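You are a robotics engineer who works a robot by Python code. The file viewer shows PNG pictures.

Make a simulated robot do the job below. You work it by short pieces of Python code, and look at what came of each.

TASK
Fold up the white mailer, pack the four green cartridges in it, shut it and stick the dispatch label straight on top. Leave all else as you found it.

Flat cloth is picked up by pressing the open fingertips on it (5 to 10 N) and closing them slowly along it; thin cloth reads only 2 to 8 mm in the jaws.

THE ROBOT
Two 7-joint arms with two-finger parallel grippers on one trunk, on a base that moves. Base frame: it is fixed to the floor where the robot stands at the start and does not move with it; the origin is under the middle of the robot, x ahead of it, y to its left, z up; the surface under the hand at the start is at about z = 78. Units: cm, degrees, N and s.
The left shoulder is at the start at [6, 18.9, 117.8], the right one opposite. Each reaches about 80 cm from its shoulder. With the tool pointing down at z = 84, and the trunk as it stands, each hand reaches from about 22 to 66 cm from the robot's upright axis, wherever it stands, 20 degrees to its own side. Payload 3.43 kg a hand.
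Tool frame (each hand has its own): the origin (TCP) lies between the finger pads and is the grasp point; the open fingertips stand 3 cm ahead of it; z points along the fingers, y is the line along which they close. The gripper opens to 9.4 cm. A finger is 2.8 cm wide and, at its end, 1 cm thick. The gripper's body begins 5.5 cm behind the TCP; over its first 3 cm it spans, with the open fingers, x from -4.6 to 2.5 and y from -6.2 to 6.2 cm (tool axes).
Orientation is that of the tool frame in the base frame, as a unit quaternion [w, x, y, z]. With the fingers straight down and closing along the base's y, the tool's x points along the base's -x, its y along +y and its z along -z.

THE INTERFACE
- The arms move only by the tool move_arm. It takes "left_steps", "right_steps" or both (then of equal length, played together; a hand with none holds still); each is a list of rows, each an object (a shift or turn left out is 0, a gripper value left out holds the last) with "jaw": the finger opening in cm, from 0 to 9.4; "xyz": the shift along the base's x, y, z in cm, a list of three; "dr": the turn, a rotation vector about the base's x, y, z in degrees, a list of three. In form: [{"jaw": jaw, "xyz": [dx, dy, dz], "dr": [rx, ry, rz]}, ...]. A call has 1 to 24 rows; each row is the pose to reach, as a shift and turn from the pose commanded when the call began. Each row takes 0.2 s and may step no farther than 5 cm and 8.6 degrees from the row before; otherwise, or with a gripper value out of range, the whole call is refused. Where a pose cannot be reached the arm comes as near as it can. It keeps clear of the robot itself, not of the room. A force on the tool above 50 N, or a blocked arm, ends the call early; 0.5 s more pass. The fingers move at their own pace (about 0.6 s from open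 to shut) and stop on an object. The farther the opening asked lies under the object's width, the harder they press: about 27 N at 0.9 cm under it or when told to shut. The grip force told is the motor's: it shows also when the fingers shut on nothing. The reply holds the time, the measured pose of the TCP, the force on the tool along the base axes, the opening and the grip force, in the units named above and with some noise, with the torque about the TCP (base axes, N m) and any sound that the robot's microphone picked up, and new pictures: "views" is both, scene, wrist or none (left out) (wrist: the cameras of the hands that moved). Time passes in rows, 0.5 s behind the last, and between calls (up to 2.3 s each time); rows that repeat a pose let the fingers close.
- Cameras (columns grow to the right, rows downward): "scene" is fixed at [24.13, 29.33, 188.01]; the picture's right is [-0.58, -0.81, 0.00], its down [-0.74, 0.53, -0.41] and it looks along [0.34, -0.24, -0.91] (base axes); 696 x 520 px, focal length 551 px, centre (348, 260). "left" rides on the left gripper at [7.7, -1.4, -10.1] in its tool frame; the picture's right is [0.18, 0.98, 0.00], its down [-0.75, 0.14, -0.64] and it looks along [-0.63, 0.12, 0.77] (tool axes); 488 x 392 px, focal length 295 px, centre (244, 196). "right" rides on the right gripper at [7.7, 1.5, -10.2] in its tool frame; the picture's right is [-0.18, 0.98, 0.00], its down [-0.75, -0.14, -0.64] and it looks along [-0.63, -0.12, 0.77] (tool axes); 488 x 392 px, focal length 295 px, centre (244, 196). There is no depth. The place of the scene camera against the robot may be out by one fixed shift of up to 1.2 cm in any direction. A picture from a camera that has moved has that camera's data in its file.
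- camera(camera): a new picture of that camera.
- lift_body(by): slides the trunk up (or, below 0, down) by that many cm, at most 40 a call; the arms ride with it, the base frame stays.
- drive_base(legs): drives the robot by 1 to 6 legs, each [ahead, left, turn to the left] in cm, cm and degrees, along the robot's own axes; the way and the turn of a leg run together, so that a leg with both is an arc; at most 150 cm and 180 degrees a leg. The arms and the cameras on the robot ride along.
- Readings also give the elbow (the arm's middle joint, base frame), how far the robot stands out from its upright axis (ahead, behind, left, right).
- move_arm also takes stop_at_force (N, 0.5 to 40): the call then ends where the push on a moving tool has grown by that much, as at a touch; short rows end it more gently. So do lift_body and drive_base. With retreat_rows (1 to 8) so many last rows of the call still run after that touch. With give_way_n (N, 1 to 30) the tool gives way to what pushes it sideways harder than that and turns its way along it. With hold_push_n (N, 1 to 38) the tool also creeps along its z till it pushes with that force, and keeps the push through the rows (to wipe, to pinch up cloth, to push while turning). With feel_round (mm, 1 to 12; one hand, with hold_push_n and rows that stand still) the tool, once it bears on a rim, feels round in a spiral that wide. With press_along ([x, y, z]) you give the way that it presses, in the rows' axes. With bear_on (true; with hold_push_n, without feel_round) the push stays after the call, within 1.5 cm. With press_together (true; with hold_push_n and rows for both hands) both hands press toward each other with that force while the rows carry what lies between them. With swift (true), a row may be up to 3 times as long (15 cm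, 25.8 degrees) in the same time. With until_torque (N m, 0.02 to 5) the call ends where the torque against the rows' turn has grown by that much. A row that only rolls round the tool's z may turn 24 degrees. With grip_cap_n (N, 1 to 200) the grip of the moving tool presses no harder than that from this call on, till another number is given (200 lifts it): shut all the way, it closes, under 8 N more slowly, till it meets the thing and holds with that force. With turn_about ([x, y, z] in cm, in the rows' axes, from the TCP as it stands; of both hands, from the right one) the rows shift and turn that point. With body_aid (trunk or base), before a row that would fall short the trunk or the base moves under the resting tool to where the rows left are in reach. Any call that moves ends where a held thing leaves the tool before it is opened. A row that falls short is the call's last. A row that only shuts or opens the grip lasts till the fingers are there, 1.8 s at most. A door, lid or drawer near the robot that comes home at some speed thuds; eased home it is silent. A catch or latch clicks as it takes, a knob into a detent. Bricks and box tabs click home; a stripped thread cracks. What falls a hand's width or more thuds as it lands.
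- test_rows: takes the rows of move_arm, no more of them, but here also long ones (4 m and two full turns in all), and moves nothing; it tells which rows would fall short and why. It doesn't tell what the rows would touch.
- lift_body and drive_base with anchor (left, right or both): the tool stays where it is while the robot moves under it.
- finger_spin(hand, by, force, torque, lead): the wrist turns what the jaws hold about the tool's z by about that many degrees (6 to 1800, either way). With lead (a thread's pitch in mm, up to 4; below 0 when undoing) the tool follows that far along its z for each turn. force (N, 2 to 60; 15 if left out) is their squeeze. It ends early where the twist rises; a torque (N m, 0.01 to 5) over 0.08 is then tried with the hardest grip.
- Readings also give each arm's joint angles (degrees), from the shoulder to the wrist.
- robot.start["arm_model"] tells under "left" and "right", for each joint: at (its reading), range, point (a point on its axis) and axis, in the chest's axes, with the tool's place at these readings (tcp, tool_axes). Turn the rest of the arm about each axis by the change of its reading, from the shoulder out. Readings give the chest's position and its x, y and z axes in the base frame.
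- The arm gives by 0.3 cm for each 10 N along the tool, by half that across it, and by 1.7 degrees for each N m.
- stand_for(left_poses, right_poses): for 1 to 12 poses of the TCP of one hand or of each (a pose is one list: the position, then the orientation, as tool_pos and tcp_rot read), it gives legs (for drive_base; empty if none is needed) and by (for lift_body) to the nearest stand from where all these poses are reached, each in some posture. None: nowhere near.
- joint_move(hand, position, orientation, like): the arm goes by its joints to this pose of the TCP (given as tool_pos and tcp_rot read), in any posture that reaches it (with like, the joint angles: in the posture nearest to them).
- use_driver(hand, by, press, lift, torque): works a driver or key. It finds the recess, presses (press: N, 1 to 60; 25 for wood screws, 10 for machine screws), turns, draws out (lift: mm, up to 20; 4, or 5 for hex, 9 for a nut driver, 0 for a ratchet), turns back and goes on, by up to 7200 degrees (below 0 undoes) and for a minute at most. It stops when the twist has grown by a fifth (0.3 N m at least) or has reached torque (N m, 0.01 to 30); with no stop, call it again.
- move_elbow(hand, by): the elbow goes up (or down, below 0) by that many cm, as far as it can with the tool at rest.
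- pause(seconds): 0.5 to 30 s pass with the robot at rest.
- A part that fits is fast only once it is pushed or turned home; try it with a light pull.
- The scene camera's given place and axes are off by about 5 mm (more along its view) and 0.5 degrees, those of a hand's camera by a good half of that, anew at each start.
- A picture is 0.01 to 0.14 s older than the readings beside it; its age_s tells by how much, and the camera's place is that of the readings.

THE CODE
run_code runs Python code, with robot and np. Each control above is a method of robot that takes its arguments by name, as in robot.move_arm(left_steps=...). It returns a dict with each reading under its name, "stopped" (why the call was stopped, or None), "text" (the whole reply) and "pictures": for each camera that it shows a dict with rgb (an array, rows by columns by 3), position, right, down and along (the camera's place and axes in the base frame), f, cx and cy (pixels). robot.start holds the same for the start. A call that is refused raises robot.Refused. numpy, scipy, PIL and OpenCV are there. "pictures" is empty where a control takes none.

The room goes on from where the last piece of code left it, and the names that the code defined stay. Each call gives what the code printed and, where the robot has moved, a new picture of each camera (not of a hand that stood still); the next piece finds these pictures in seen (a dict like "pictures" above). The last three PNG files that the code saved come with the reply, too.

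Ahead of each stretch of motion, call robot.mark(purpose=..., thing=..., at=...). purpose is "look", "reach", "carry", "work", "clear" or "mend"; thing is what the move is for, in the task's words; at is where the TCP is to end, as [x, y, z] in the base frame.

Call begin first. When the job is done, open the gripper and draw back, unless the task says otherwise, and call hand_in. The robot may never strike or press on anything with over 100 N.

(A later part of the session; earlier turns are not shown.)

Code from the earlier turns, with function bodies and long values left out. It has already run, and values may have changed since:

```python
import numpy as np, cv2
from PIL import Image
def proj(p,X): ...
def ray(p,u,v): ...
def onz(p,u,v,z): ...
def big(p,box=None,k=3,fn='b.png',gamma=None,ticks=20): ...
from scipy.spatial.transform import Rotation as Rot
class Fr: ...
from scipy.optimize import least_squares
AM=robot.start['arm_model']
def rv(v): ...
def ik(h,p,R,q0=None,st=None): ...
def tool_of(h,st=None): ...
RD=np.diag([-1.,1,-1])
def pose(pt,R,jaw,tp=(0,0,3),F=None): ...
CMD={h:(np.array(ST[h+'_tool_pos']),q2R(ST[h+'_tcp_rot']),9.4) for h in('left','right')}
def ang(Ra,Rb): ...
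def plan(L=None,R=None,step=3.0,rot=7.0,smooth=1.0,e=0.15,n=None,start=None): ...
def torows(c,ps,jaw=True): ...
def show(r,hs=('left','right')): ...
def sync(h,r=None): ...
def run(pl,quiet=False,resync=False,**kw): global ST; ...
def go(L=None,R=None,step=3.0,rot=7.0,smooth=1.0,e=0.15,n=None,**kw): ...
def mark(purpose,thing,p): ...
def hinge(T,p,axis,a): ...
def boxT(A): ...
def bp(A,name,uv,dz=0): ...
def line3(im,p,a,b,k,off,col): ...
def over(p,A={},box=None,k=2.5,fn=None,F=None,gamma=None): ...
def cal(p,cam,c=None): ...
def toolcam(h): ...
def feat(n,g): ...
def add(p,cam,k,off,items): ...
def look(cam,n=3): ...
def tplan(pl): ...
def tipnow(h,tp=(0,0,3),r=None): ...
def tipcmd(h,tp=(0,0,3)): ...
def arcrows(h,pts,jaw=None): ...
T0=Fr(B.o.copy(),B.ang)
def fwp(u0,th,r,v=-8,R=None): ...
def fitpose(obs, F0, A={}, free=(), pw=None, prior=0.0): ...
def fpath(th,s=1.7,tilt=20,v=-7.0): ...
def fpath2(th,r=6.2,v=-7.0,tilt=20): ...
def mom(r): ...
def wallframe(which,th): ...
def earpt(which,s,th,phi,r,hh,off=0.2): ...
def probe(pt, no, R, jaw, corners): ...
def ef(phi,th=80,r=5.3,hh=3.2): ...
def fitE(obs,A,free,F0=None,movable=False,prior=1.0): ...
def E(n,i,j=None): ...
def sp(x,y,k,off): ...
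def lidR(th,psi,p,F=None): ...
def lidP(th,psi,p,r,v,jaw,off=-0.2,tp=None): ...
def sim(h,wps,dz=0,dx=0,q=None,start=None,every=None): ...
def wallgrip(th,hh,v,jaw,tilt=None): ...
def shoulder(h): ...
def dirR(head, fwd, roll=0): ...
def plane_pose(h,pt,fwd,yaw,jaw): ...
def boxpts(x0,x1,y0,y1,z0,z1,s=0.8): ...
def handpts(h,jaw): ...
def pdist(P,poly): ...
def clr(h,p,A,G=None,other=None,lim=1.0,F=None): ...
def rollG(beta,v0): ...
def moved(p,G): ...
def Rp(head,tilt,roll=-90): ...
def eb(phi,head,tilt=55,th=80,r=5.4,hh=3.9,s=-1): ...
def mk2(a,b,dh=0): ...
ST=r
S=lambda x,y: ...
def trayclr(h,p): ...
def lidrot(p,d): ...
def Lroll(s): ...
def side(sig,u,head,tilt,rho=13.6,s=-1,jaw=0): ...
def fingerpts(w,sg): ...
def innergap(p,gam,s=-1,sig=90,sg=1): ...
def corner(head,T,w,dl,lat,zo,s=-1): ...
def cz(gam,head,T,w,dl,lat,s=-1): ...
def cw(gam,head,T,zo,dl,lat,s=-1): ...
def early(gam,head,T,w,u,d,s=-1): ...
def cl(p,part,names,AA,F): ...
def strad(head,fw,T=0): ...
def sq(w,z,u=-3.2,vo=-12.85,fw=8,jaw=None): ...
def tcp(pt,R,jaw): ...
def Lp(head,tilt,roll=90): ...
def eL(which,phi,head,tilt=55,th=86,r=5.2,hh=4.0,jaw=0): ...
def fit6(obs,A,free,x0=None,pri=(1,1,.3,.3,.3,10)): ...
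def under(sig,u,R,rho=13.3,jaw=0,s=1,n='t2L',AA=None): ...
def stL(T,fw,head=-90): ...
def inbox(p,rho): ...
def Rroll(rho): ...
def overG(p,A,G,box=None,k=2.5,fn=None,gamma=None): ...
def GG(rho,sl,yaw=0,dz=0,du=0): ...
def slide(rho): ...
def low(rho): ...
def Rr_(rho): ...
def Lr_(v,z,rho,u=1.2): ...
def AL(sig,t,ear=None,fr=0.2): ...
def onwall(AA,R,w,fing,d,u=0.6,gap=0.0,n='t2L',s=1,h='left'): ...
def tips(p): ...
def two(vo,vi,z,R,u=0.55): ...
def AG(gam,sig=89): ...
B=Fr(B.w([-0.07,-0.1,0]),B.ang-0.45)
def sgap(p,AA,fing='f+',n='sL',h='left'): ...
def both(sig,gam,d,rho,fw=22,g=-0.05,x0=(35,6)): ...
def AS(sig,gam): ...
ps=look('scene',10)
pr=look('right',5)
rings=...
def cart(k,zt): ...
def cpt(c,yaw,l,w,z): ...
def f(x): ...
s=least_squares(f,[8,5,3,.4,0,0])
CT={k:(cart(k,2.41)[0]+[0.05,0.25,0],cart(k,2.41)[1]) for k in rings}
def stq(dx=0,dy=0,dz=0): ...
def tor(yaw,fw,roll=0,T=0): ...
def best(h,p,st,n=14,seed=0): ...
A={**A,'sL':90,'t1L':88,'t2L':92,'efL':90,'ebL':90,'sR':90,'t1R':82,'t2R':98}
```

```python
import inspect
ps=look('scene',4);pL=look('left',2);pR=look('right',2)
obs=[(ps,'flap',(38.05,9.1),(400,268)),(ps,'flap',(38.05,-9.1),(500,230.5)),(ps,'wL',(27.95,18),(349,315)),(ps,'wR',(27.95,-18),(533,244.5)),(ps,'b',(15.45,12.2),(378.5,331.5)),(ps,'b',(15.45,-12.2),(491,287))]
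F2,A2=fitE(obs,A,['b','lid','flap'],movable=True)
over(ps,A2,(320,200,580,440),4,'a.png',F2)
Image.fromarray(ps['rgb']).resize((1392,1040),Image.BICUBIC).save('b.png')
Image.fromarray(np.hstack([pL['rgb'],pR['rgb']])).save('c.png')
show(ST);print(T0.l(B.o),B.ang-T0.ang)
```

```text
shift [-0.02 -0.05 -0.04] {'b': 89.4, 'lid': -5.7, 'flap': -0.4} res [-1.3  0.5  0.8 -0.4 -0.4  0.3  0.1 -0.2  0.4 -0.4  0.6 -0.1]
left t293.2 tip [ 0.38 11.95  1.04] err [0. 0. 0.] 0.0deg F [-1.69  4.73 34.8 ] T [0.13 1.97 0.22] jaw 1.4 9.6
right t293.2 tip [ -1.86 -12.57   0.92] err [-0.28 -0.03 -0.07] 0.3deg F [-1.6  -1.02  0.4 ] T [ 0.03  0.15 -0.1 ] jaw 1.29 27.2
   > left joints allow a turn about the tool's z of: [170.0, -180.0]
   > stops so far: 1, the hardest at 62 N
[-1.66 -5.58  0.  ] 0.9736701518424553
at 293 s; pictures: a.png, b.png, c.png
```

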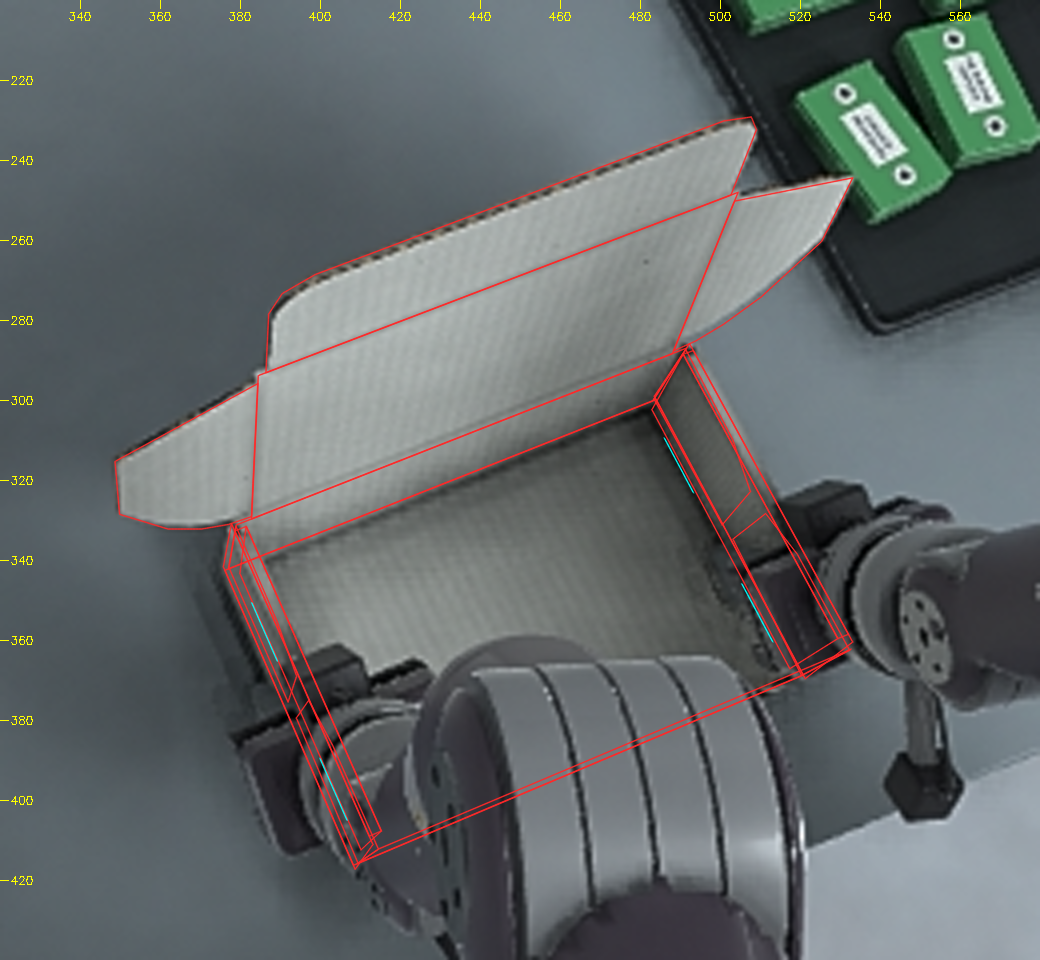

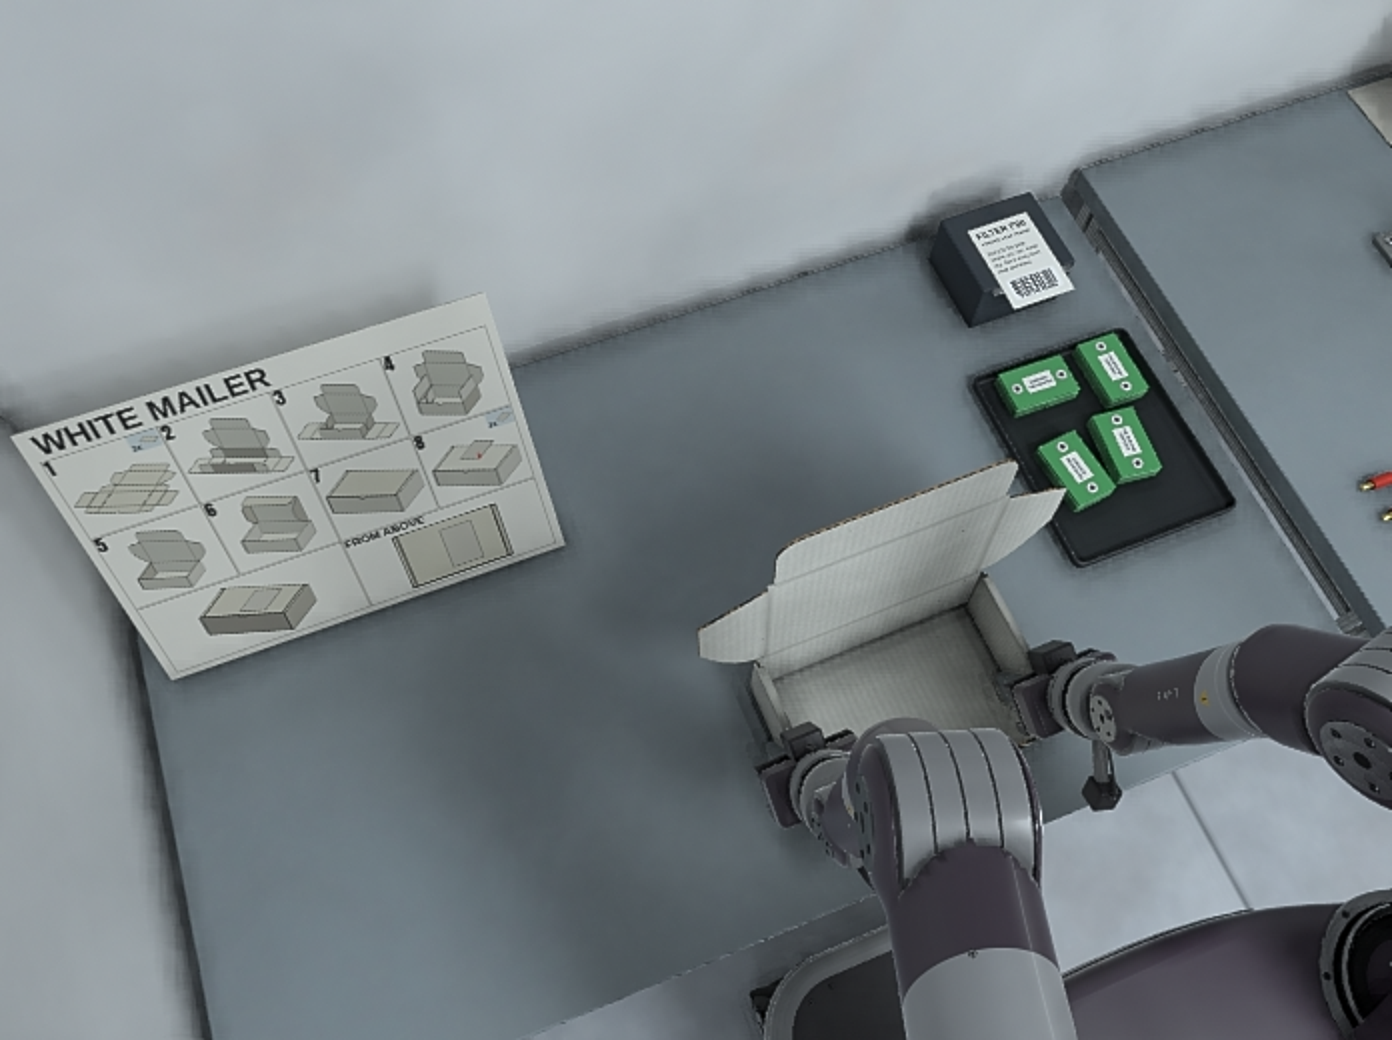

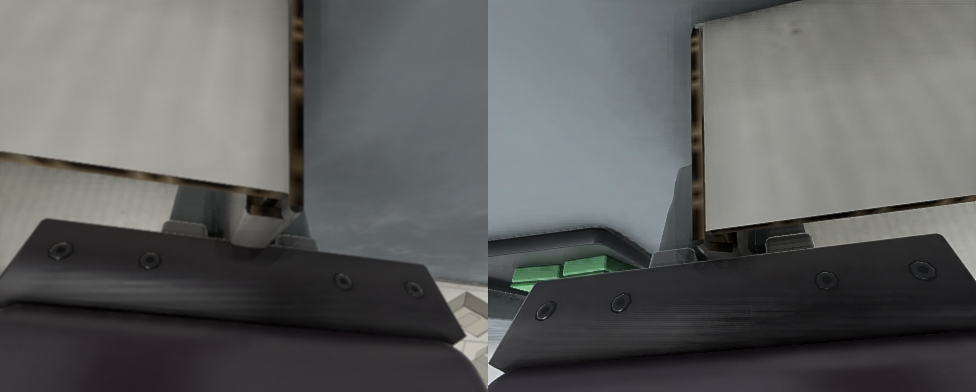

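```python
A=A2; B=Fr(B.w([0,-0.15,0]),B.ang)
def lidG(A0_,A1_,name):
    return boxT(A1_)[name]@np.linalg.inv(boxT(A0_)[name])
print('flap hinge',bp(A,'flap',(31,11)),'tip',bp(A,'flap',(38.05,9)))
lean=90-(A['b']+A['lid'])
Rf=B.R@rv([0,lean,0])@B.R.T@dirR(-90,70,0)
g=pose(bp(A,'flap',(34.2,7.2)),Rf,4.0)
pre=(g[0]-Rf[:,2]*7.0,Rf,4.0)
c=CMD['left']; zt=c[1][:,2]
cs=(c[0]+zt*1.1,c[1],1.4)   # true command estimate
w1=(c[0]-zt*0.6,c[1],4.5); w2=(c[0]-zt*9.5,c[1],4.5)
w3=pose([0.5,15.5,21],dirR(-45,42,-0)@rv([0,0,0]),4.2)
from scipy.spatial.transform import Slerp
def slerp(Ra,Rb,t): return Slerp([0,1],Rot.from_matrix([Ra,Rb]))(t).as_matrix()
w3=pose([0.0,14.5,22],slerp(c[1],Rf,.5),4.2)
print(ang(c[1],Rf))
pl=plan(L=[w2,w3,pre,g],start={'left':c})
for p in pl['left']: print(B.l(p[0]+p[1][:,2]*3).round(1),clr('left',p,A,other=CMD['right'],lim=1.5))
rolls=[moved(g,lidG(A,{**A,'flap':f},'flap')) for f in (20,45,65,85)]
q=sim('left',[w2,w3,pre,g]+rolls)
for f,p in zip((20,45,65,85),rolls): print(f,clr('left',(p[0],p[1],.6),{**A,'flap':f},other=CMD['right'],lim=2))
print(AM['left']['range'],AM['right']['range'])
```

```text
flap hinge [ 9.67 11.   23.16] tip [10.49  9.   30.16]
95.84601624904516
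[ 0.2 12.1  1.4] {'f+/table': 0.8, 'f+/base': 0.7, 'f+/efL': 0.1, 'f+/ebL': 0.1, 'f+/sL': 0.1, 'f+/t1L': 0.0, 'f+/t2L': 0.3, 'f-/table': 0.8, 'f-/base': 0.7, 'f-/efL': 0.1, 'f-/ebL': 0.4, 'f-/sL': 0.3, 'f-/t1L': 0.0, 'f-/t2L': 0.0, 'body/efL': 0.4, 'body/sL': 0.3, 'body/t1L': 0.1, 'body/t2L': 0.3}
[-0.4 12.1  2.6] {'f+/efL': 0.1, 'f+/ebL': 0.3, 'f+/sL': 0.1, 'f+/t1L': 0.1, 'f+/t2L': 0.5, 'f-/efL': 0.3, 'f-/ebL': 0.5, 'f-/sL': 0.5, 'f-/t1L': 0.1, 'f-/t2L': 0.1, 'body/sL': 1.3, 'body/t1L': 1.3, 'body/t2L': 1.3}
[-1.3 12.1  4.5] {'f+/efL': 0.6, 'f+/ebL': 1.0, 'f+/sL': 0.4, 'f+/t1L': 0.4, 'f+/t2L': 1.0, 'f-/efL': 0.8, 'f-/ebL': 1.2, 'f-/sL': 1.0, 'f-/t1L': 0.4, 'f-/t2L': 0.4}
[-2.6 12.1  7. ] {'f+/efL': 1.5, 'f+/sL': 1.3, 'f+/t1L': 1.3, 'f-/t1L': 1.3, 'f-/t2L': 1.3}
[-3.4 12.3  9.4] {}
[-3.2 12.5 11.4] {}
[-2.6 12.8 13.1] {}
[-2.  13.1 14.9] {}
[-1.4 13.5 16.7] {}
[-0.9 13.8 18.5] {}
[-0.4 14.2 20.3] {}
[ 0.4 14.4 21.9] {}
[ 1.7 14.3 23. ] {}
[ 3.2 14.1 24. ] {}
[ 4.7 14.  25. ] {}
[ 6.1 13.9 25.9] {}
[ 7.6 13.8 26.9] {}
[ 9.  13.8 27.8] {}
[ 9.9 12.9 28.2] {}
[10.2 10.8 27.6] {}
[10.1  8.8 26.9] {}
[10.1  7.6 26.5] {}
[10.   7.2 26.3] {}
[-21.   3.  62. 111.  26. -22.  -5.] err 0.0 J6 [-14.  12.  31.] elb [-20.  14.  57.]
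[ 19.  11.  31. 123. -89. -46.  38.] err 0.0 J6 [-10.  29.  38.] elb [-20.  25.  63.]
[  19.   48.   12.   75. -119.  -90.   48.] err 0.0 J6 [11. 36. 37.] elb [-9. 29. 53.]
[  12.   47.   15.   79. -113.  -83.   45.] err 0.0 J6 [11. 29. 34.] elb [-9. 25. 53.]
[  13.   39.   21.   87. -107.  -78.   18.] err 0.0 J6 [ 7. 29. 34.] elb [-10.  26.  55.]
[ 14.  34.  29.  93. -97. -76. -16.] err 0.0 J6 [ 3. 29. 32.] elb [-11.  26.  55.]
[ 15.  33.  36.  93. -90. -79. -42.] err 0.0 J6 [ 0. 29. 29.] elb [-11.  26.  54.]
[ 16.  36.  41.  90. -86. -85. -67.] err 0.0 J6 [-1. 29. 25.] elb [-11.  27.  51.]
20 {'f+/lid': 1.9, 'f+/flap': 0.0, 'f-/lid': 1.9, 'f-/flap': 0.0}
45 {'f+/lid': 1.9, 'f+/flap': 0.0, 'f-/lid': 1.9, 'f-/flap': 0.0}
65 {'f+/lid': 1.9, 'f+/flap': 0.0, 'f-/lid': 1.9, 'f-/flap': 0.0}
85 {'f+/lid': 1.9, 'f+/flap': 0.0, 'f-/lid': 1.9, 'f-/flap': 0.0}
[[-129.0, 129.0], [-18.0, 155.0], [-26.0, 95.0], [2.0, 147.0], [-164.0, 164.0], [-115.0, 55.0], [-172.0, 172.0]] [[-129.0, 129.0], [-18.0, 155.0], [-26.0, 95.0], [2.0, 147.0], [-164.0, 164.0], [-115.0, 55.0], [-172.0, 172.0]]
at 293 s; pictures: none, as the robot has not moved
```

```python
CMD['left']=(cs[0],cs[1],4.5)
pl=plan(L=[w2,w3,pre],step=3.4,rot=7.5)
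pl['left']=[(p[0],p[1],p[2]) for p in pl['left']]
CMD['left']=(cs[0],cs[1],0.0)
tplan(pl)
mark('reach','tuck flap of the white mailer',pre)
r=run(pl,grip_cap_n=200,resync=True)
pL=look('left',2);ps=look('scene',2)
over(pL,A,None,2,'a.png')
```

```text
19 every row is in reach
STOPPED: stopped in row 3 (left hand): the force on the tool passed its limit at 61 N (the readings are from after the stop); the commanded pose is now the measured one
left t294.1 tip [ 0.47 12.05  1.31] err [-11.28  -4.56 -25.74] 96.0deg F [ 0.12 -0.07  2.5 ] T [-0.02  0.12 -0.06] jaw 4.49 0.1
   > left joints allow a turn about the tool's z of: [170.0, -190.0]
   > stops so far: 2, the hardest at 62 N
   > stopped in row 3 (left hand): the force on the tool passed its limit at 61 N (the readings are from after the stop); the commanded pose is now the measured one
at 294 s; hardest force stop 61 N; pictures: scene, left, a.png
```

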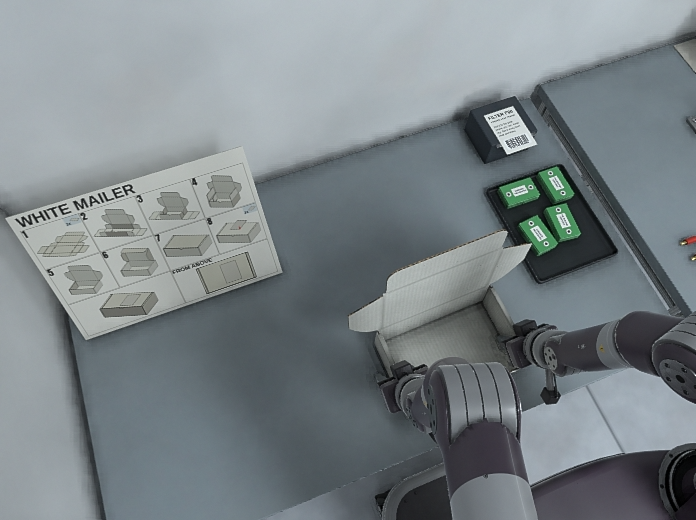

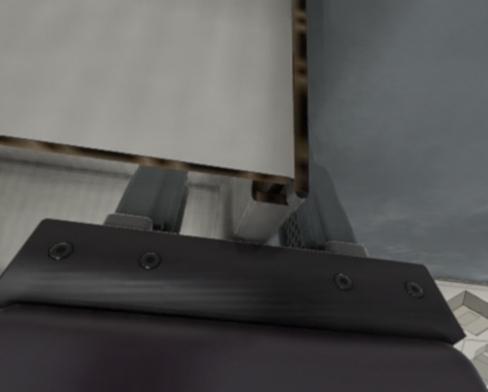

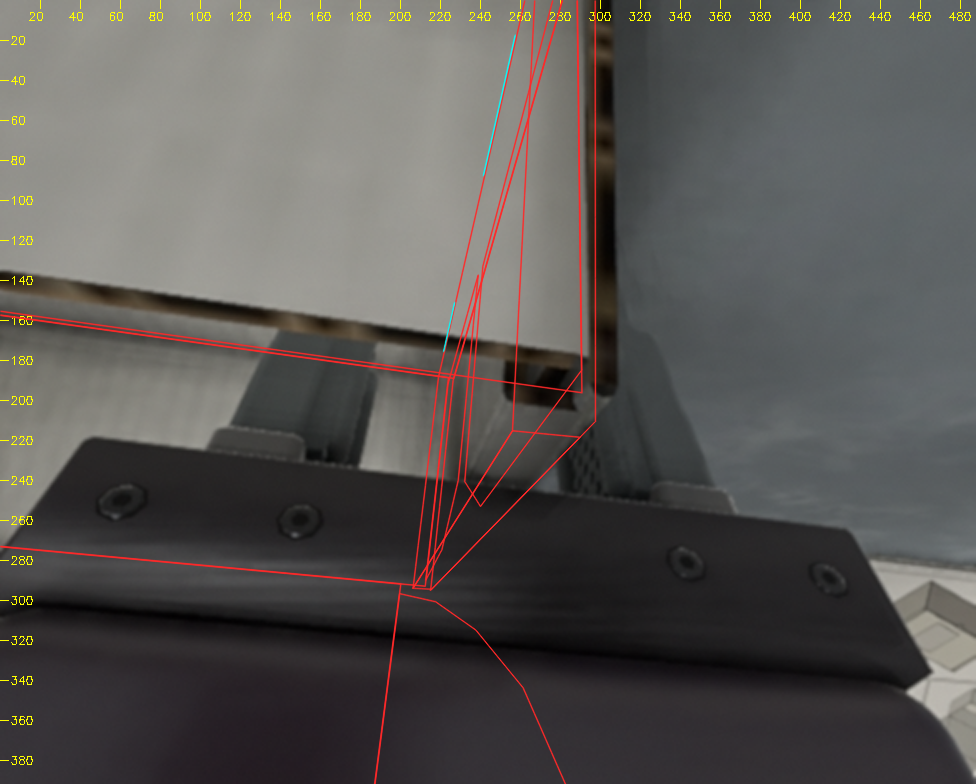

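```python
c=CMD['left'];CMD['left']=(c[0],c[1],4.5);zt=c[1][:,2]
w2=(c[0]-zt*9.2,c[1],4.5)
pl=plan(L=[w2,w3,pre],step=3.4,rot=7.5)
r=run(pl)
show(r,['right'])
pL=look('left',2);ps=look('scene',2)
over(pL,A,None,2,'a.png');over(ps,A,(320,200,580,440),3,'b.png')
```

```text
left t298.3 tip [10.25 13.94 28.69] err [-0.05  0.17 -0.05] 0.7deg F [-0.75 -0.29  0.  ] T [ 0.   -0.02  0.01] jaw 4.06 0.0
   > left joints allow a turn about the tool's z of: [220.0, -120.0]
   > stops so far: 2, the hardest at 62 N
right t298.3 tip [ -1.71 -12.12   0.93] err [-0.13  0.26 -0.06] 0.2deg F [ 0.46 -0.19 -0.3 ] T [ 0.04  0.09 -0.01] jaw 1.29 26.6
   > left joints allow a turn about the tool's z of: [220.0, -120.0]
   > stops so far: 2, the hardest at 62 N
at 298 s; pictures: scene, left, a.png, b.png
```

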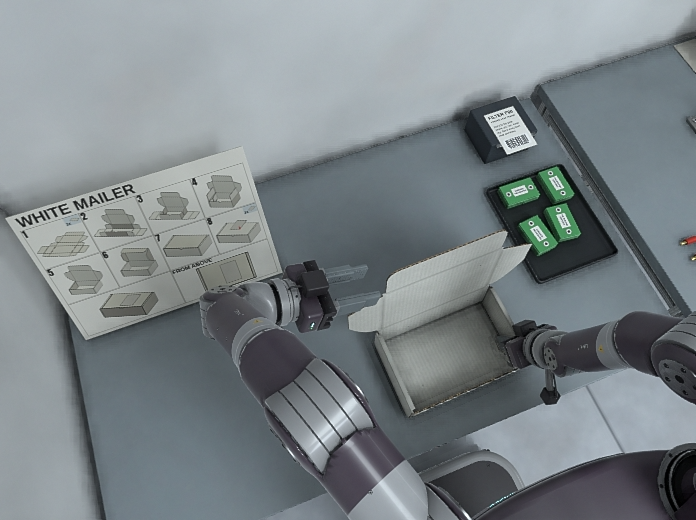

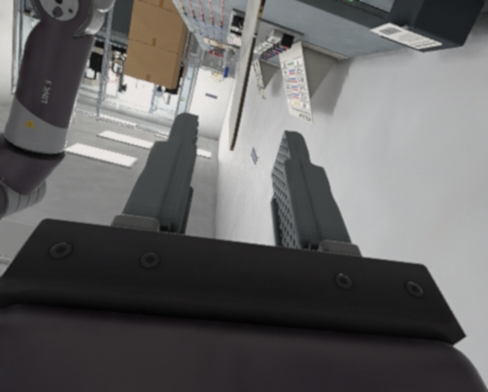

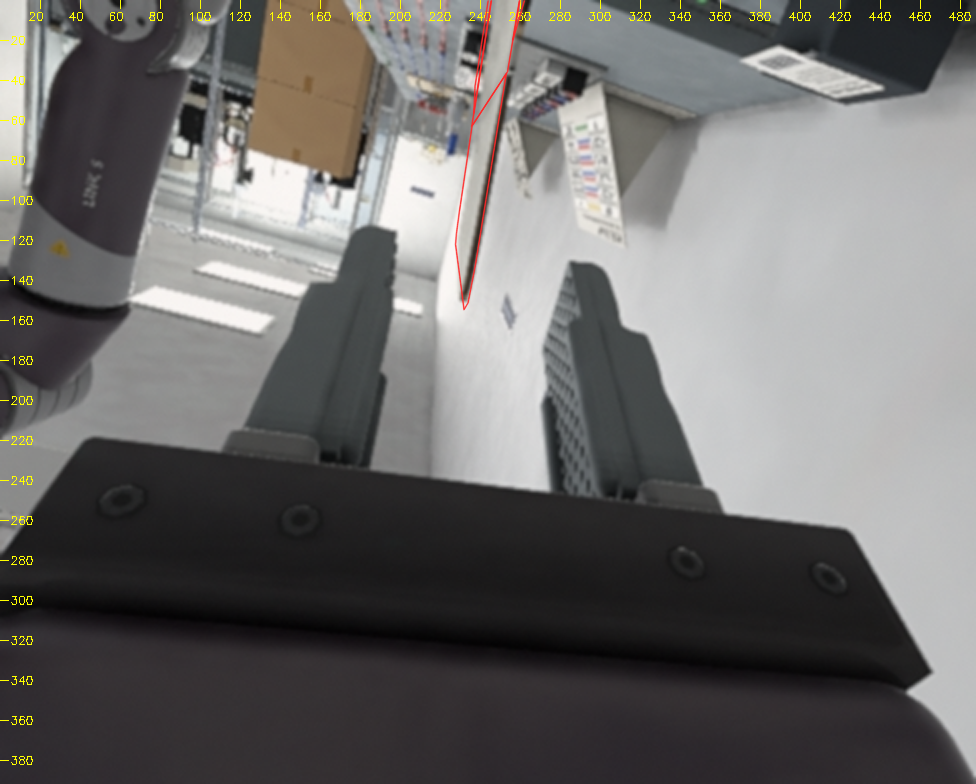

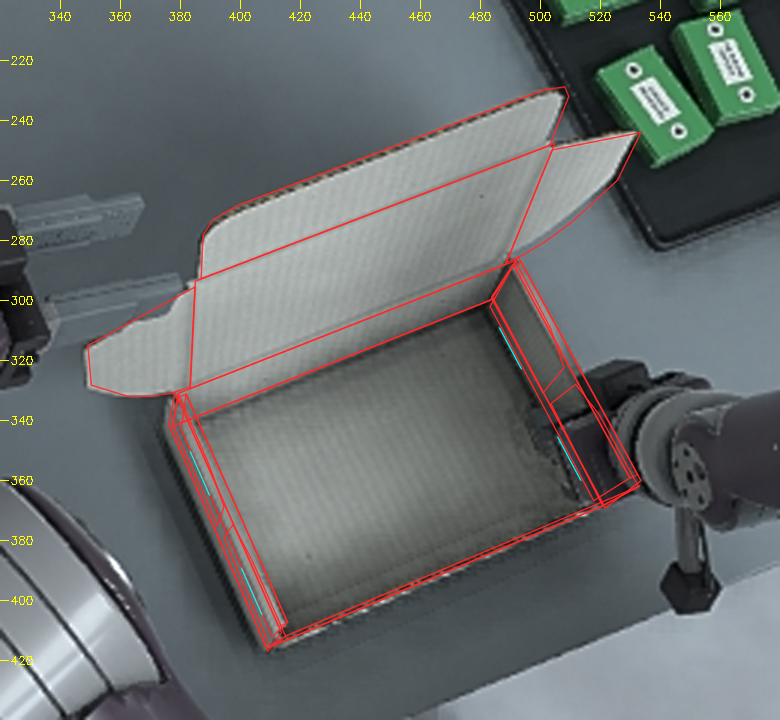

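```python
pL_lab=look('left',4)
B=Fr(B.w([0,0.3,0]),B.ang)
g=pose(bp(A,'flap',(34.2,7.2)),Rf,4.0)
g0=(g[0],g[1],0.0)
mark('reach','tuck flap of the white mailer',g)
pl=plan(L=[(g[0],g[1],2.6)],step=2.5)
pl['left']+= [g0,g0]
r=run(pl)
if not r['stopped']:
    rolls=[moved(g0,lidG(A,{**A,'flap':f},'flap')) for f in (10,20,30,40,50,60,70,80,88)]
    mark('work','tuck flap of the white mailer',rolls[-1])
    r=go(L=rolls,rot=6.5,smooth=0)
    show(r,['right'])
pL=look('left',2);ps=look('scene',2)
over(pL,{**A,'flap':88},None,2,'a.png');over(ps,{**A,'flap':88},(320,200,580,440),3,'b.png')
```

```text
left t300.8 tip [ 9.91  7.38 26.27] err [-0.13  0.19 -0.11] 1.0deg F [ 0.48 -0.7  -0.1 ] T [ 0.04 -0.06  0.04] jaw 0.65 27.4
   > left joints allow a turn about the tool's z of: [220.0, -130.0]
   > stops so far: 2, the hardest at 62 N
left t304.5 tip [ 6.46  7.23 23.57] err [-0.02  0.04 -0.05] 0.6deg F [-1.44 -4.58  2.3 ] T [0.05 0.16 0.24] jaw 0.65 27.3
   > left joints allow a turn about the tool's z of: [110.0, -250.0]
   > stops so far: 2, the hardest at 62 N
right t304.5 tip [ -1.68 -12.6    1.07] err [-0.1   0.09  0.07] 0.3deg F [0.93 4.97 3.5 ] T [ 0.04  0.25 -0.09] jaw 1.29 27.5
   > left joints allow a turn about the tool's z of: [110.0, -250.0]
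   > stops so far: 2, the hardest at 62 N
at 304 s; pictures: scene, left, a.png, b.png
```

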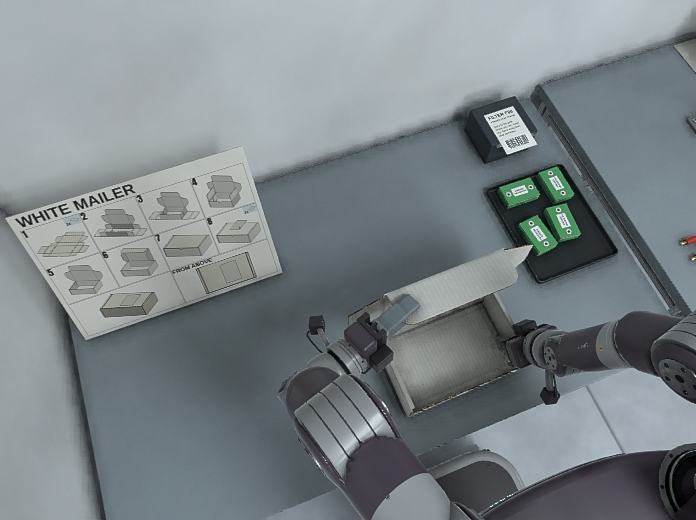

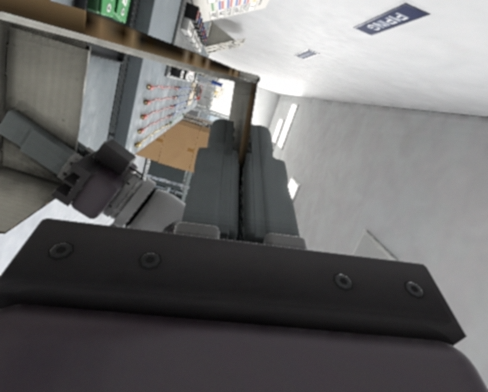

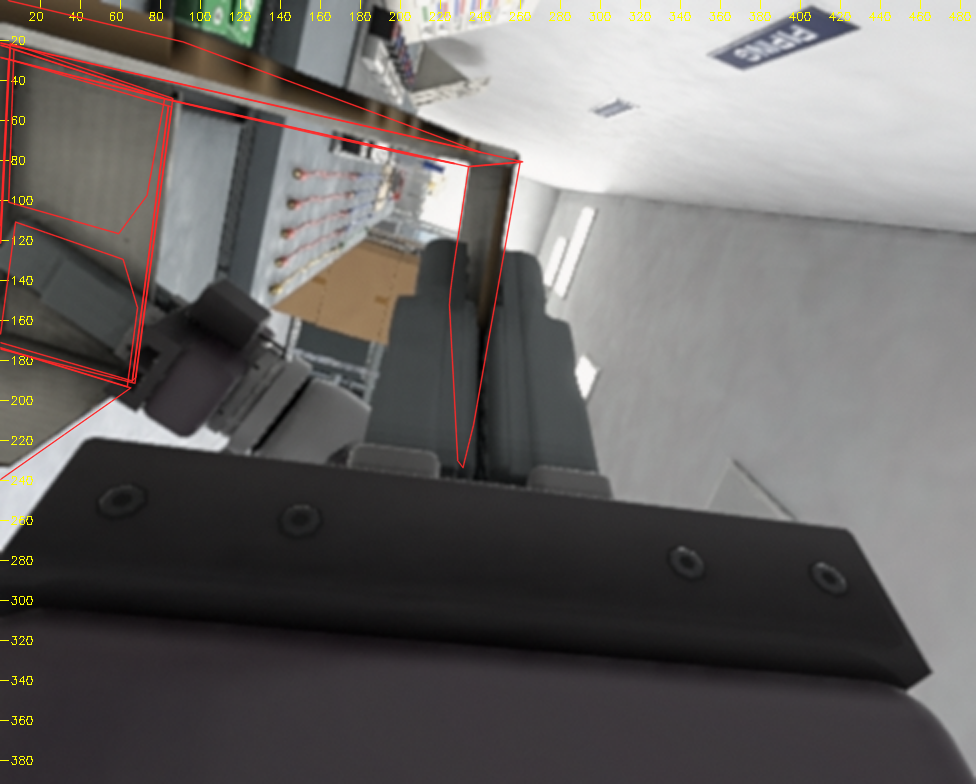

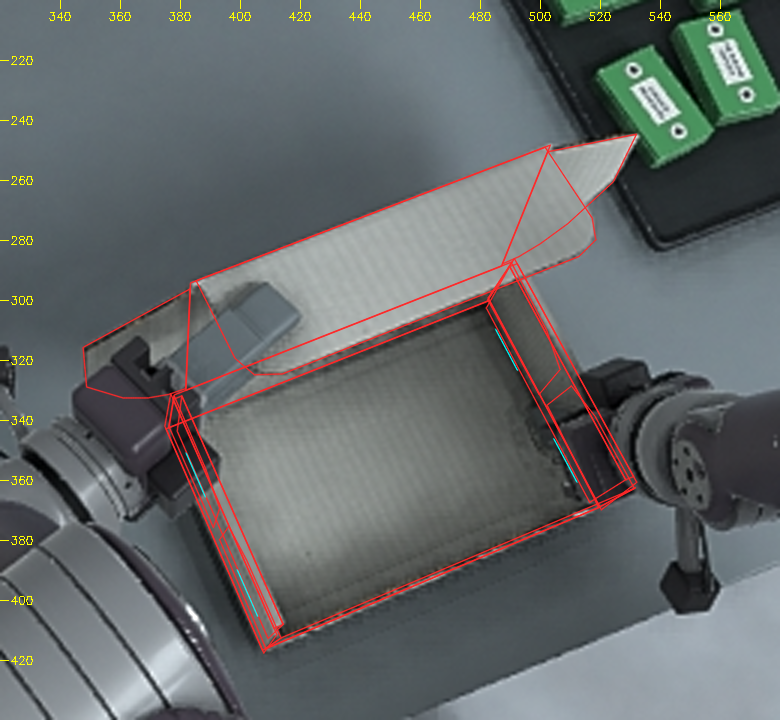

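```python
def fl(f,jaw): 
    p=moved(g0,lidG(A,{**A,'flap':f},'flap'));return (p[0],p[1],jaw)
a1=fl(70,0.0);a2=fl(55,1.6);a3=fl(42,3.0);a3=(a3[0]-a3[1][:,2]*1.5,a3[1],3.2)
a4=fl(32,3.6);a4=(a4[0]-a4[1][:,2]*6.5,a4[1],3.8)
waitL=pose([10.5,21,27.5],dirR(-90,48,0),4.0)
pl=plan(L=[a1,a2,a3,a4,waitL],rot=7.5)
for p in pl['left'][6:]: print(B.l(p[0]+p[1][:,2]*3).round(1),clr('left',p,{**A,'flap':37},lim=1.0))
sim('left',[a2,a4,waitL])
# sheet geometry
cs_=[(86,340),(282.5,272.5),(242.5,146.5),(6,217.5)]
def f(x):
    P=[ps['position']+ray(ps,*c)*t for c,t in zip(cs_,x)]
    return np.r_[P[0]+P[2]-P[1]-P[3],(P[1]-P[0])@(P[3]-P[0])/20,(P[0][2]-78.3)*3,(P[1][2]-78.3)*3]
s=least_squares(f,[110,110,100,100]);print([T0.l(ps['position']+ray(ps,*c)*t).round(1) for c,t in zip(cs_,s.x)],s.fun.round(2))
```

```text
[ 7.4  8.4 26. ] {'f+/flap': 0.3}
[ 7.4 10.2 26.8] {}
[ 7.5 12.6 27.6] {}
[ 7.9 14.6 27.9] {}
[ 8.6 16.2 27.8] {}
[ 9.3 17.9 27.7] {}
[ 9.9 19.5 27.6] {}
[10.4 20.6 27.5] {}
[10.5 21.  27.5] {}
[ 15.  29.  39.  89. -94. -78. -28.] err 0.0 J6 [ 1. 29. 31.] elb [-12.  26.  54.]
[  22.   31.   30.   86. -110.  -82.    5.] err 0.0 J6 [ 4. 35. 35.] elb [-13.  29.  56.]
[  23.   39.   16.   71. -136.  -81.   50.] err 0.0 J6 [11. 38. 43.] elb [-12.  29.  56.]
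[array([27.7, 62. ,  0.3]), array([27.5, 19.9,  0.3]), array([42.8, 19.7, 25.9]), array([43.1, 61.9, 26.1])] [-0.14 -0.03 -0.09  0.03  0.02 -0.02]
at 304 s; pictures: none, as the robot has not moved
```

```python
mark('clear','tuck flap of the white mailer',waitL)
r=run(pl)
show(r,['right'])
ps=look('scene',3)
over(ps,{**A,'flap':37},(320,200,580,440),4,'b.png')
```

```text
left t307.9 tip [10.4  21.2  27.38] err [-0.09  0.23 -0.16] 1.0deg F [1.09 0.58 0.6 ] T [ 0.01 -0.01 -0.02] jaw 3.91 0.1
   > left joints allow a turn about the tool's z of: [220.0, -120.0]
   > stops so far: 2, the hardest at 62 N
right t307.9 tip [ -1.63 -12.47   1.06] err [-0.05  0.2   0.06] 0.1deg F [-0.07 -0.12  0.7 ] T [0.05 0.17 0.03] jaw 1.29 27.5
   > left joints allow a turn about the tool's z of: [220.0, -120.0]
   > stops so far: 2, the hardest at 62 N
at 308 s; pictures: scene, left, b.png
```

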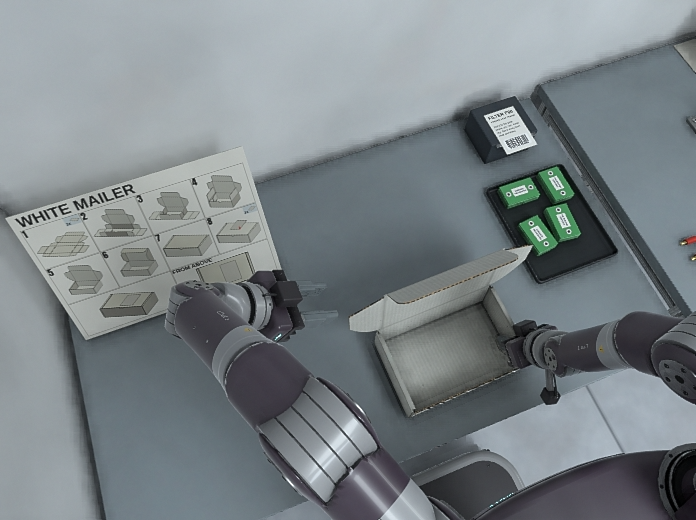

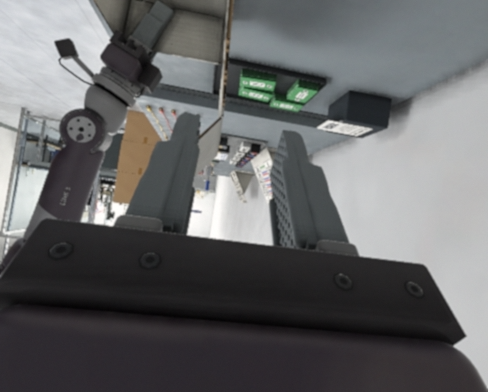

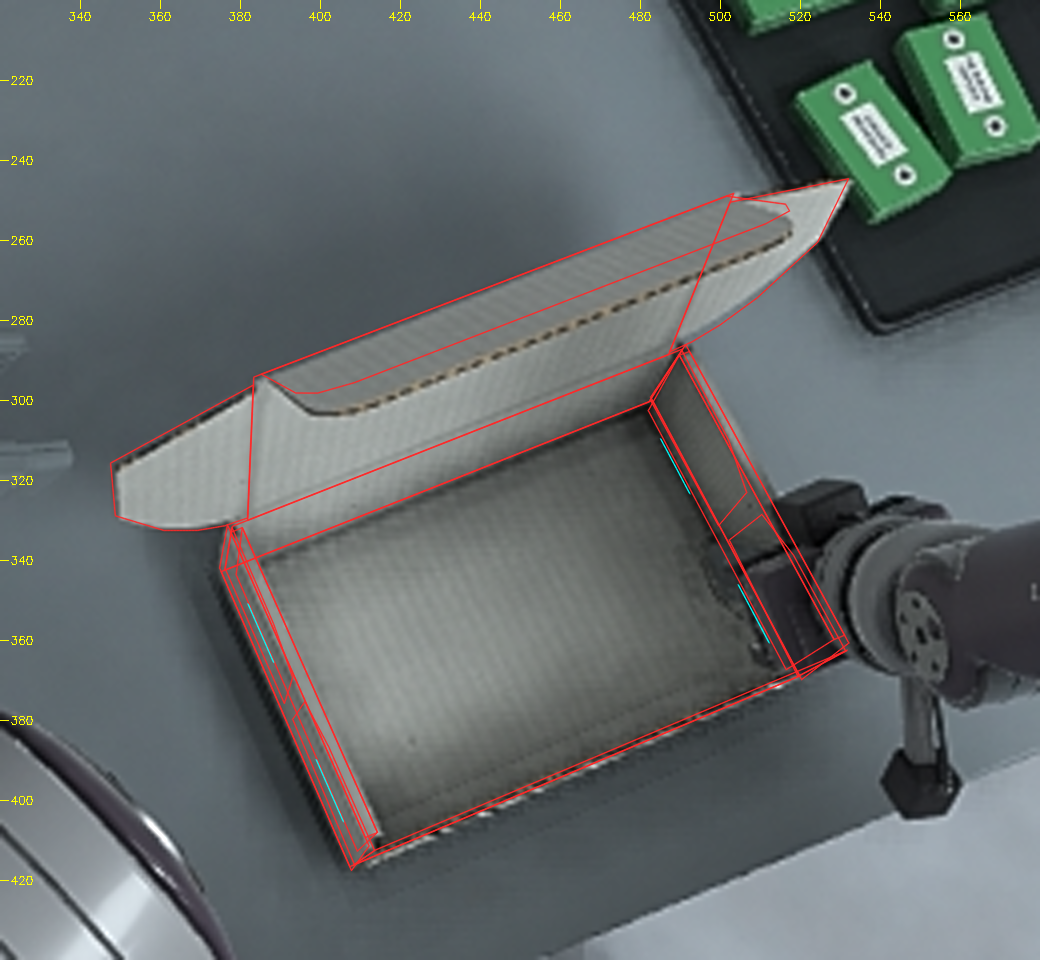

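```python
pL_lab2=look('left',4)
obs=[(ps,'flap',[(38.05,9.1),(38.05,-9.1)],(420,298)),(ps,'flap',[(38.05,9.1),(38.05,-9.1)],(500,266.3)),(ps,'wL',(27.95,18),(349,316)),(ps,'wR',(27.95,-18),(532.3,244.7)),(ps,'b',(15.45,12.2),(378,331.5)),(ps,'b',(15.45,-12.2),(491,287)),(ps,'f',[(-15.45,12.2),(-15.45,-12.2)],(425,410.5)),(ps,'f',[(-15.45,12.2),(-15.45,-12.2)],(500,378.5))]
B,A=fitE(obs,{**A,'flap':47},['lid','flap','f'],movable=True)
print(T0.l(B.o),B.ang-T0.ang)
def wingpose(h,A_,a=8.0,D=2.2,beta=48,jaw=0.0,back=0.0):
    s=1 if h=='left' else -1;n='wL' if s>0 else 'wR'
    T=boxT(A_)[n][:3,:3]
    z=T@np.array([-np.sin(np.radians(beta)),-s*np.cos(np.radians(beta)),0])
    x=T@np.array([-np.cos(np.radians(beta)),s*np.sin(np.radians(beta)),0])
    R=B.R@np.c_[x,np.cross(z,x),z]
    return pose(bp(A_,n,(15.45+a,s*(11.4+D)))-z*back,R,jaw)
def lidA(th,w=93,fl=None): return {**A,'lid':180-th-A['b'],'wL':w,'wR':w,'flap':fl or A['flap']}
for a,D,be in((8.5,2,50),(8,2.2,48),(7.5,2.2,48),(8,2.2,45),(7.5,2.5,50)):
    print(a,D,be,[clr('left',wingpose('left',lidA(th),a,D,be,2.5),lidA(th),lim=2.5) for th in (47,)])
```

```text
shift [-0.01 -0.11  0.16] {'lid': -5.3, 'flap': 43.8, 'f': 83.2} res [ 0.2 -0.2 -0.7  0.2  0.3 -0.1  0.5 -0.  -0.1 -0.2 -0.   0. ]
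[-1.67 -5.55  0.  ] 1.129172799246426
8.5 2 50 [{'f+/lid': 1.6, 'f+/wL': 1.0, 'f-/lid': 0.8, 'f-/wL': 1.0, 'body/flap': 0.6, 'body/wL': 2.5}]
8 2.2 48 [{'f+/lid': 1.7, 'f+/wL': 1.0, 'f-/lid': 1.0, 'f-/wL': 1.0, 'body/flap': 1.4, 'body/wL': 2.2, 'body/sL': 2.5, 'body/t1L': 2.5, 'body/t2L': 2.5}]
7.5 2.2 48 [{'f+/lid': 1.7, 'f+/wL': 1.0, 'f+/sL': 2.4, 'f+/t1L': 2.4, 'f-/lid': 1.0, 'f-/wL': 1.0, 'body/f': 2.4, 'body/flap': 1.8, 'body/wL': 1.9, 'body/efL': 2.4, 'body/sL': 2.1, 'body/t1L': 2.1, 'body/t2L': 2.1, 'cam/table': 2.3}]
8 2.2 45 [{'f+/lid': 1.7, 'f+/wL': 1.0, 'f-/lid': 1.1, 'f-/wL': 1.0, 'body/f': 2.2, 'body/flap': 2.1, 'body/wL': 2.2, 'body/efL': 2.3, 'body/sL': 2.0, 'body/t1L': 2.0, 'body/t2L': 2.0, 'cam/table': 2.0}]
7.5 2.5 50 [{'f+/lid': 1.9, 'f+/wL': 1.0, 'f+/sL': 2.2, 'f+/t1L': 2.2, 'f+/t2L': 2.3, 'f-/lid': 1.3, 'f-/wL': 1.0, 'body/f': 2.5, 'body/flap': 1.6, 'body/wL': 2.0, 'body/efL': 2.5, 'body/sL': 2.2, 'body/t1L': 2.2, 'body/t2L': 2.2}]
at 308 s; pictures: none, as the robot has not moved
```

```python
Bnow=B
WP=dict(a=7.8,D=2.2,beta=48)
def seq3(h):
    o=[wingpose(h,lidA(96,0),**WP,jaw=4,back=7),wingpose(h,lidA(96,0),**WP)]
    for th,w in((92,30),(84,60),(74,85),(62,93),(46,93)): o.append(wingpose(h,lidA(th,w),**WP))
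    o.append(wingpose(h,lidA(46,93),**WP,jaw=2.5,back=7))
    return o
for du in (9.5,13):
    B=Fr(Bnow.o+T0.d([du,0,0]),T0.ang);print('du',du)
    sim('left',seq3('left'))
    q=np.array(ST['left_joint angles'])
B=Bnow
print(ST['text'])
```

```text
du 9.5
[  14.   71.    1.   39. -141.  -88.   70.] err 0.0 J6 [11. 34. 38.] elb [-15.  27.  44.]
[  10.   69.    7.   45. -139.  -78.   66.] err 0.0 J6 [11. 29. 33.] elb [-14.  25.  44.]
[   9.   40.   26.   77. -115.  -43.   59.] err 0.0 J6 [-0. 27. 33.] elb [-19.  24.  53.]
[  1.  12.  62.  80. -51. -27.  23.] err 0.0 J6 [-10.  20.  31.] elb [-25.  20.  54.]
[-13.   6.  77.  80.  12. -41.  -6.] err 0.0 J6 [-16.  13.  27.] elb [-27.  16.  52.]
[-20.  13.  84.  74.  24. -61.  -3.] err 0.0 J6 [-20.  10.  22.] elb [-27.  13.  48.]
[-23.  30.  90.  59.  24. -85.   1.] err 0.0 J6 [-22.  10.  13.] elb [-26.  12.  40.]
[-32.  24.  95.  70.  34. -94.   7.] err 0.0 J6 [-29.  10.  14.] elb [-29.  10.  41.]
du 13
[  13.   89.  -12.   20. -140.  -97.   79.] err 1.4 J6 [10. 34. 38.] elb [-17.  27.  38.]
[   9.   94.  -12.   20. -140.  -91.   79.] err 0.8 J6 [10. 29. 33.] elb [-17.  25.  35.]
[   8.   51.   13.   75. -118.  -45.   65.] err 0.0 J6 [-0. 27. 33.] elb [-20.  24.  51.]
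[  1.  25.  47.  82. -52. -26.  25.] err 0.0 J6 [-10.  20.  31.] elb [-25.  20.  54.]
[-12.  19.  61.  83.  10. -41.  -5.] err 0.0 J6 [-16.  13.  27.] elb [-27.  15.  52.]
[-18.  24.  68.  79.  21. -62.  -2.] err 0.0 J6 [-20.  10.  22.] elb [-27.  13.  48.]
[-20.  39.  74.  66.  22. -85.   2.] err 0.0 J6 [-22.  10.  13.] elb [-26.  12.  40.]
[-27.  33.  82.  75.  29. -94.   6.] err 0.0 J6 [-29.  10.  14.] elb [-29.  10.  41.]
time_s: 307.9
left_tool_pos: [49.47, 15.97, 107.35]
left_tcp_rot: [0.252, 0.716, 0.563, -0.328]
left_wrist_force: [1.2, 0.3, 0.6]
left_ft_torque: [0.01, -0.01, -0.02]
left_opening: 3.91
left_grip_force: 0.1
left_joint angles: [23.3, 39.2, 15.5, 71.6, -135.4, -81.1, 49.1]
left_elbow: [29.17, 26.95, 134.19]
right_tool_pos: [28.0, -15.74, 81.82]
right_tcp_rot: [0.197, 0.112, 0.974, -0.023]
right_wrist_force: [-0.1, -0.1, 0.7]
right_ft_torque: [0.09, 0.15, 0.03]
right_opening: 1.29
right_grip_force: 27.5
right_joint angles: [-12.6, 3.2, 91.8, 74.3, -159.3, 12.6, 170.1]
right_elbow: [11.8, -13.61, 126.53]
left joints allow a turn about the tool's z of: [220.0, -120.0]
trunk travel left (down, up): [-72.8, 26.2]
robot x, y, heading: [-5.98, 6.85, -14.4]
stands out: [56.1, 25.1, 44.2, 26.6]
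chest position: [-5.66, 6.64, 115.5]
chest axes: [[0.9683, -0.2498, -0.0015], [0.2498, 0.9683, -0.0006], [0.0016, 0.0002, 1.0]]
stops so far: 2, the hardest at 62 N
at 308 s; pictures: none, as the robot has not moved
```

```python
for du in (7.5,9.5):
    B=Fr(Bnow.o+T0.d([du,0,0]),T0.ang);print('du',du)
    s=seq3('left')
    print(robot.test_rows(left_steps=torows(CMD['left'],s))['text'])
B=Bnow
st=stq(7.0)
for k in 'ABCD':
    c,yaw=CT[k]
    for T in(10,15,20):
        R=tor(yaw if k!='C' else 0,T)
        p=pose([c[0]+(1.0 if k=='A' else 0),c[1],1.0],R,6,F=T0)
        q,e=ik('right',p[0],p[1],[0,50,20,50,15,20,-20],st);print(k,T,q.round(0),'%.1f'%e)
```

```text
du 7.5
every row is in reach
du 9.5
every row is in reach
A 10 [ 16.  48.  36.  69.  12.  19. -33.] 0.0
A 15 [ 17.  41.  48.  64.  24.  14. -46.] 0.0
A 20 [ 18.  32.  69.  49.  35.  14. -57.] 0.0
B 10 [ 23.  51.  33.  65.   8.  21. -24.] 0.0
B 15 [ 24.  47.  40.  66.  19.  14. -35.] 0.0
B 20 [ 25.  38.  59.  54.  31.  12. -47.] 0.0
C 10 [ 14.  71.  17.  44.   4.  38. -16.] 0.0
C 15 [ 14.  66.  22.  49.   8.  29. -20.] 0.0
C 20 [ 15.  62.  27.  52.  15.  20. -28.] 0.0
D 10 [ 23.  78.  12.  38.   6.  44. -27.] 0.0
D 15 [ 24.  71.  18.  43.  11.  34. -32.] 0.0
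D 20 [ 25.  66.  24.  46.  19.  26. -40.] 0.0
at 308 s; pictures: scene
```

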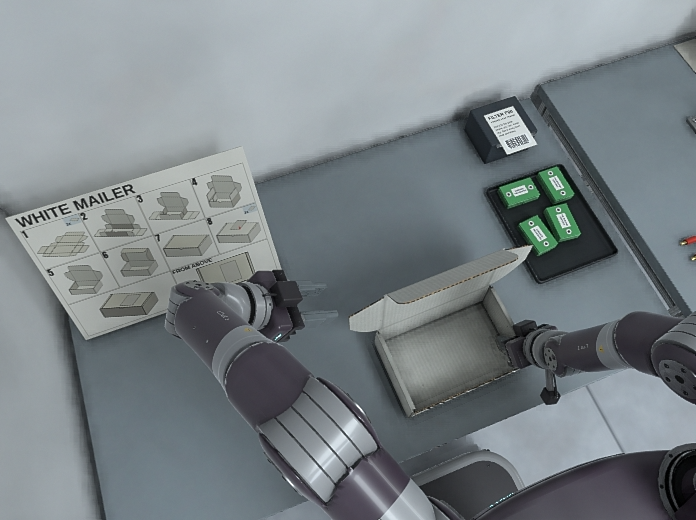

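```python
print(T0.ang)
t0,R0=tool_of('right',ST)
loc=B.l(t0);Rloc=B.R.T@R0
cR=CMD['right'];cL=CMD['left']
tgt=(t0+T0.d([15.5,0,0]),R0,0.0)
mark('carry','white mailer',tgt)
ch0=np.array(ST['chest position'])
r=robot.drive_base(legs=[[7.0,0,0]]);ST=r
print(r['stopped'],r['robot x, y, heading'],T0.dl(np.array(r['chest position'])-ch0))
sync('left');sync('right');show(r)
if not r['stopped']:
    c=CMD['right'];d=T0.dl(tgt[0]-c[0]);print(d)
    tg=(c[0]+T0.d([d[0],d[1]+0.4,0]),c[1],c[2])
    pl=plan(R=[tg],step=1.8)
    if tplan(pl): r=run(pl)
t1,R1=tool_of('right',ST)
dy=np.degrees(Rot.from_matrix(R1@R0.T).as_rotvec())[2]
Bn=Fr(B.o,B.ang+dy);o=t1-Bn.d(loc);o[2]=B.o[2]
B=Fr(o,B.ang+dy);print(T0.l(B.o),B.ang-T0.ang)
ps=look('scene',3)
over(ps,A,(280,140,580,400),3.5,'b.png')
```

```text
-14.9
None [0.37, 5.12, -14.4] [7.05 0.06 0.08]
left t309.5 tip [17.41 21.06 27.47] err [0. 0. 0.] 0.0deg F [-1.02  0.37 -0.8 ] T [-0.02 -0.01 -0.03] jaw 3.91 0.0
right t309.5 tip [  5.3  -12.43   0.93] err [0. 0. 0.] 0.0deg F [ 0.51  0.43 -0.7 ] T [ 0.05  0.06 -0.06] jaw 1.29 27.2
   > stops so far: 2, the hardest at 62 N
[ 8.54 -0.07  0.13]
6 every row is in reach
right t310.9 tip [ 13.92 -12.47   0.77] err [ 0.09 -0.21 -0.15] 0.4deg F [-0.27 -0.17  0.2 ] T [0.12 0.1  0.09] jaw 1.29 26.5
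   > right joints allow a turn about the tool's z of: [140.0, -340.0]
   > stops so far: 2, the hardest at 62 N
[13.93 -5.35  0.  ] 1.1212657435552895
at 311 s; pictures: scene, right, left, b.png
```

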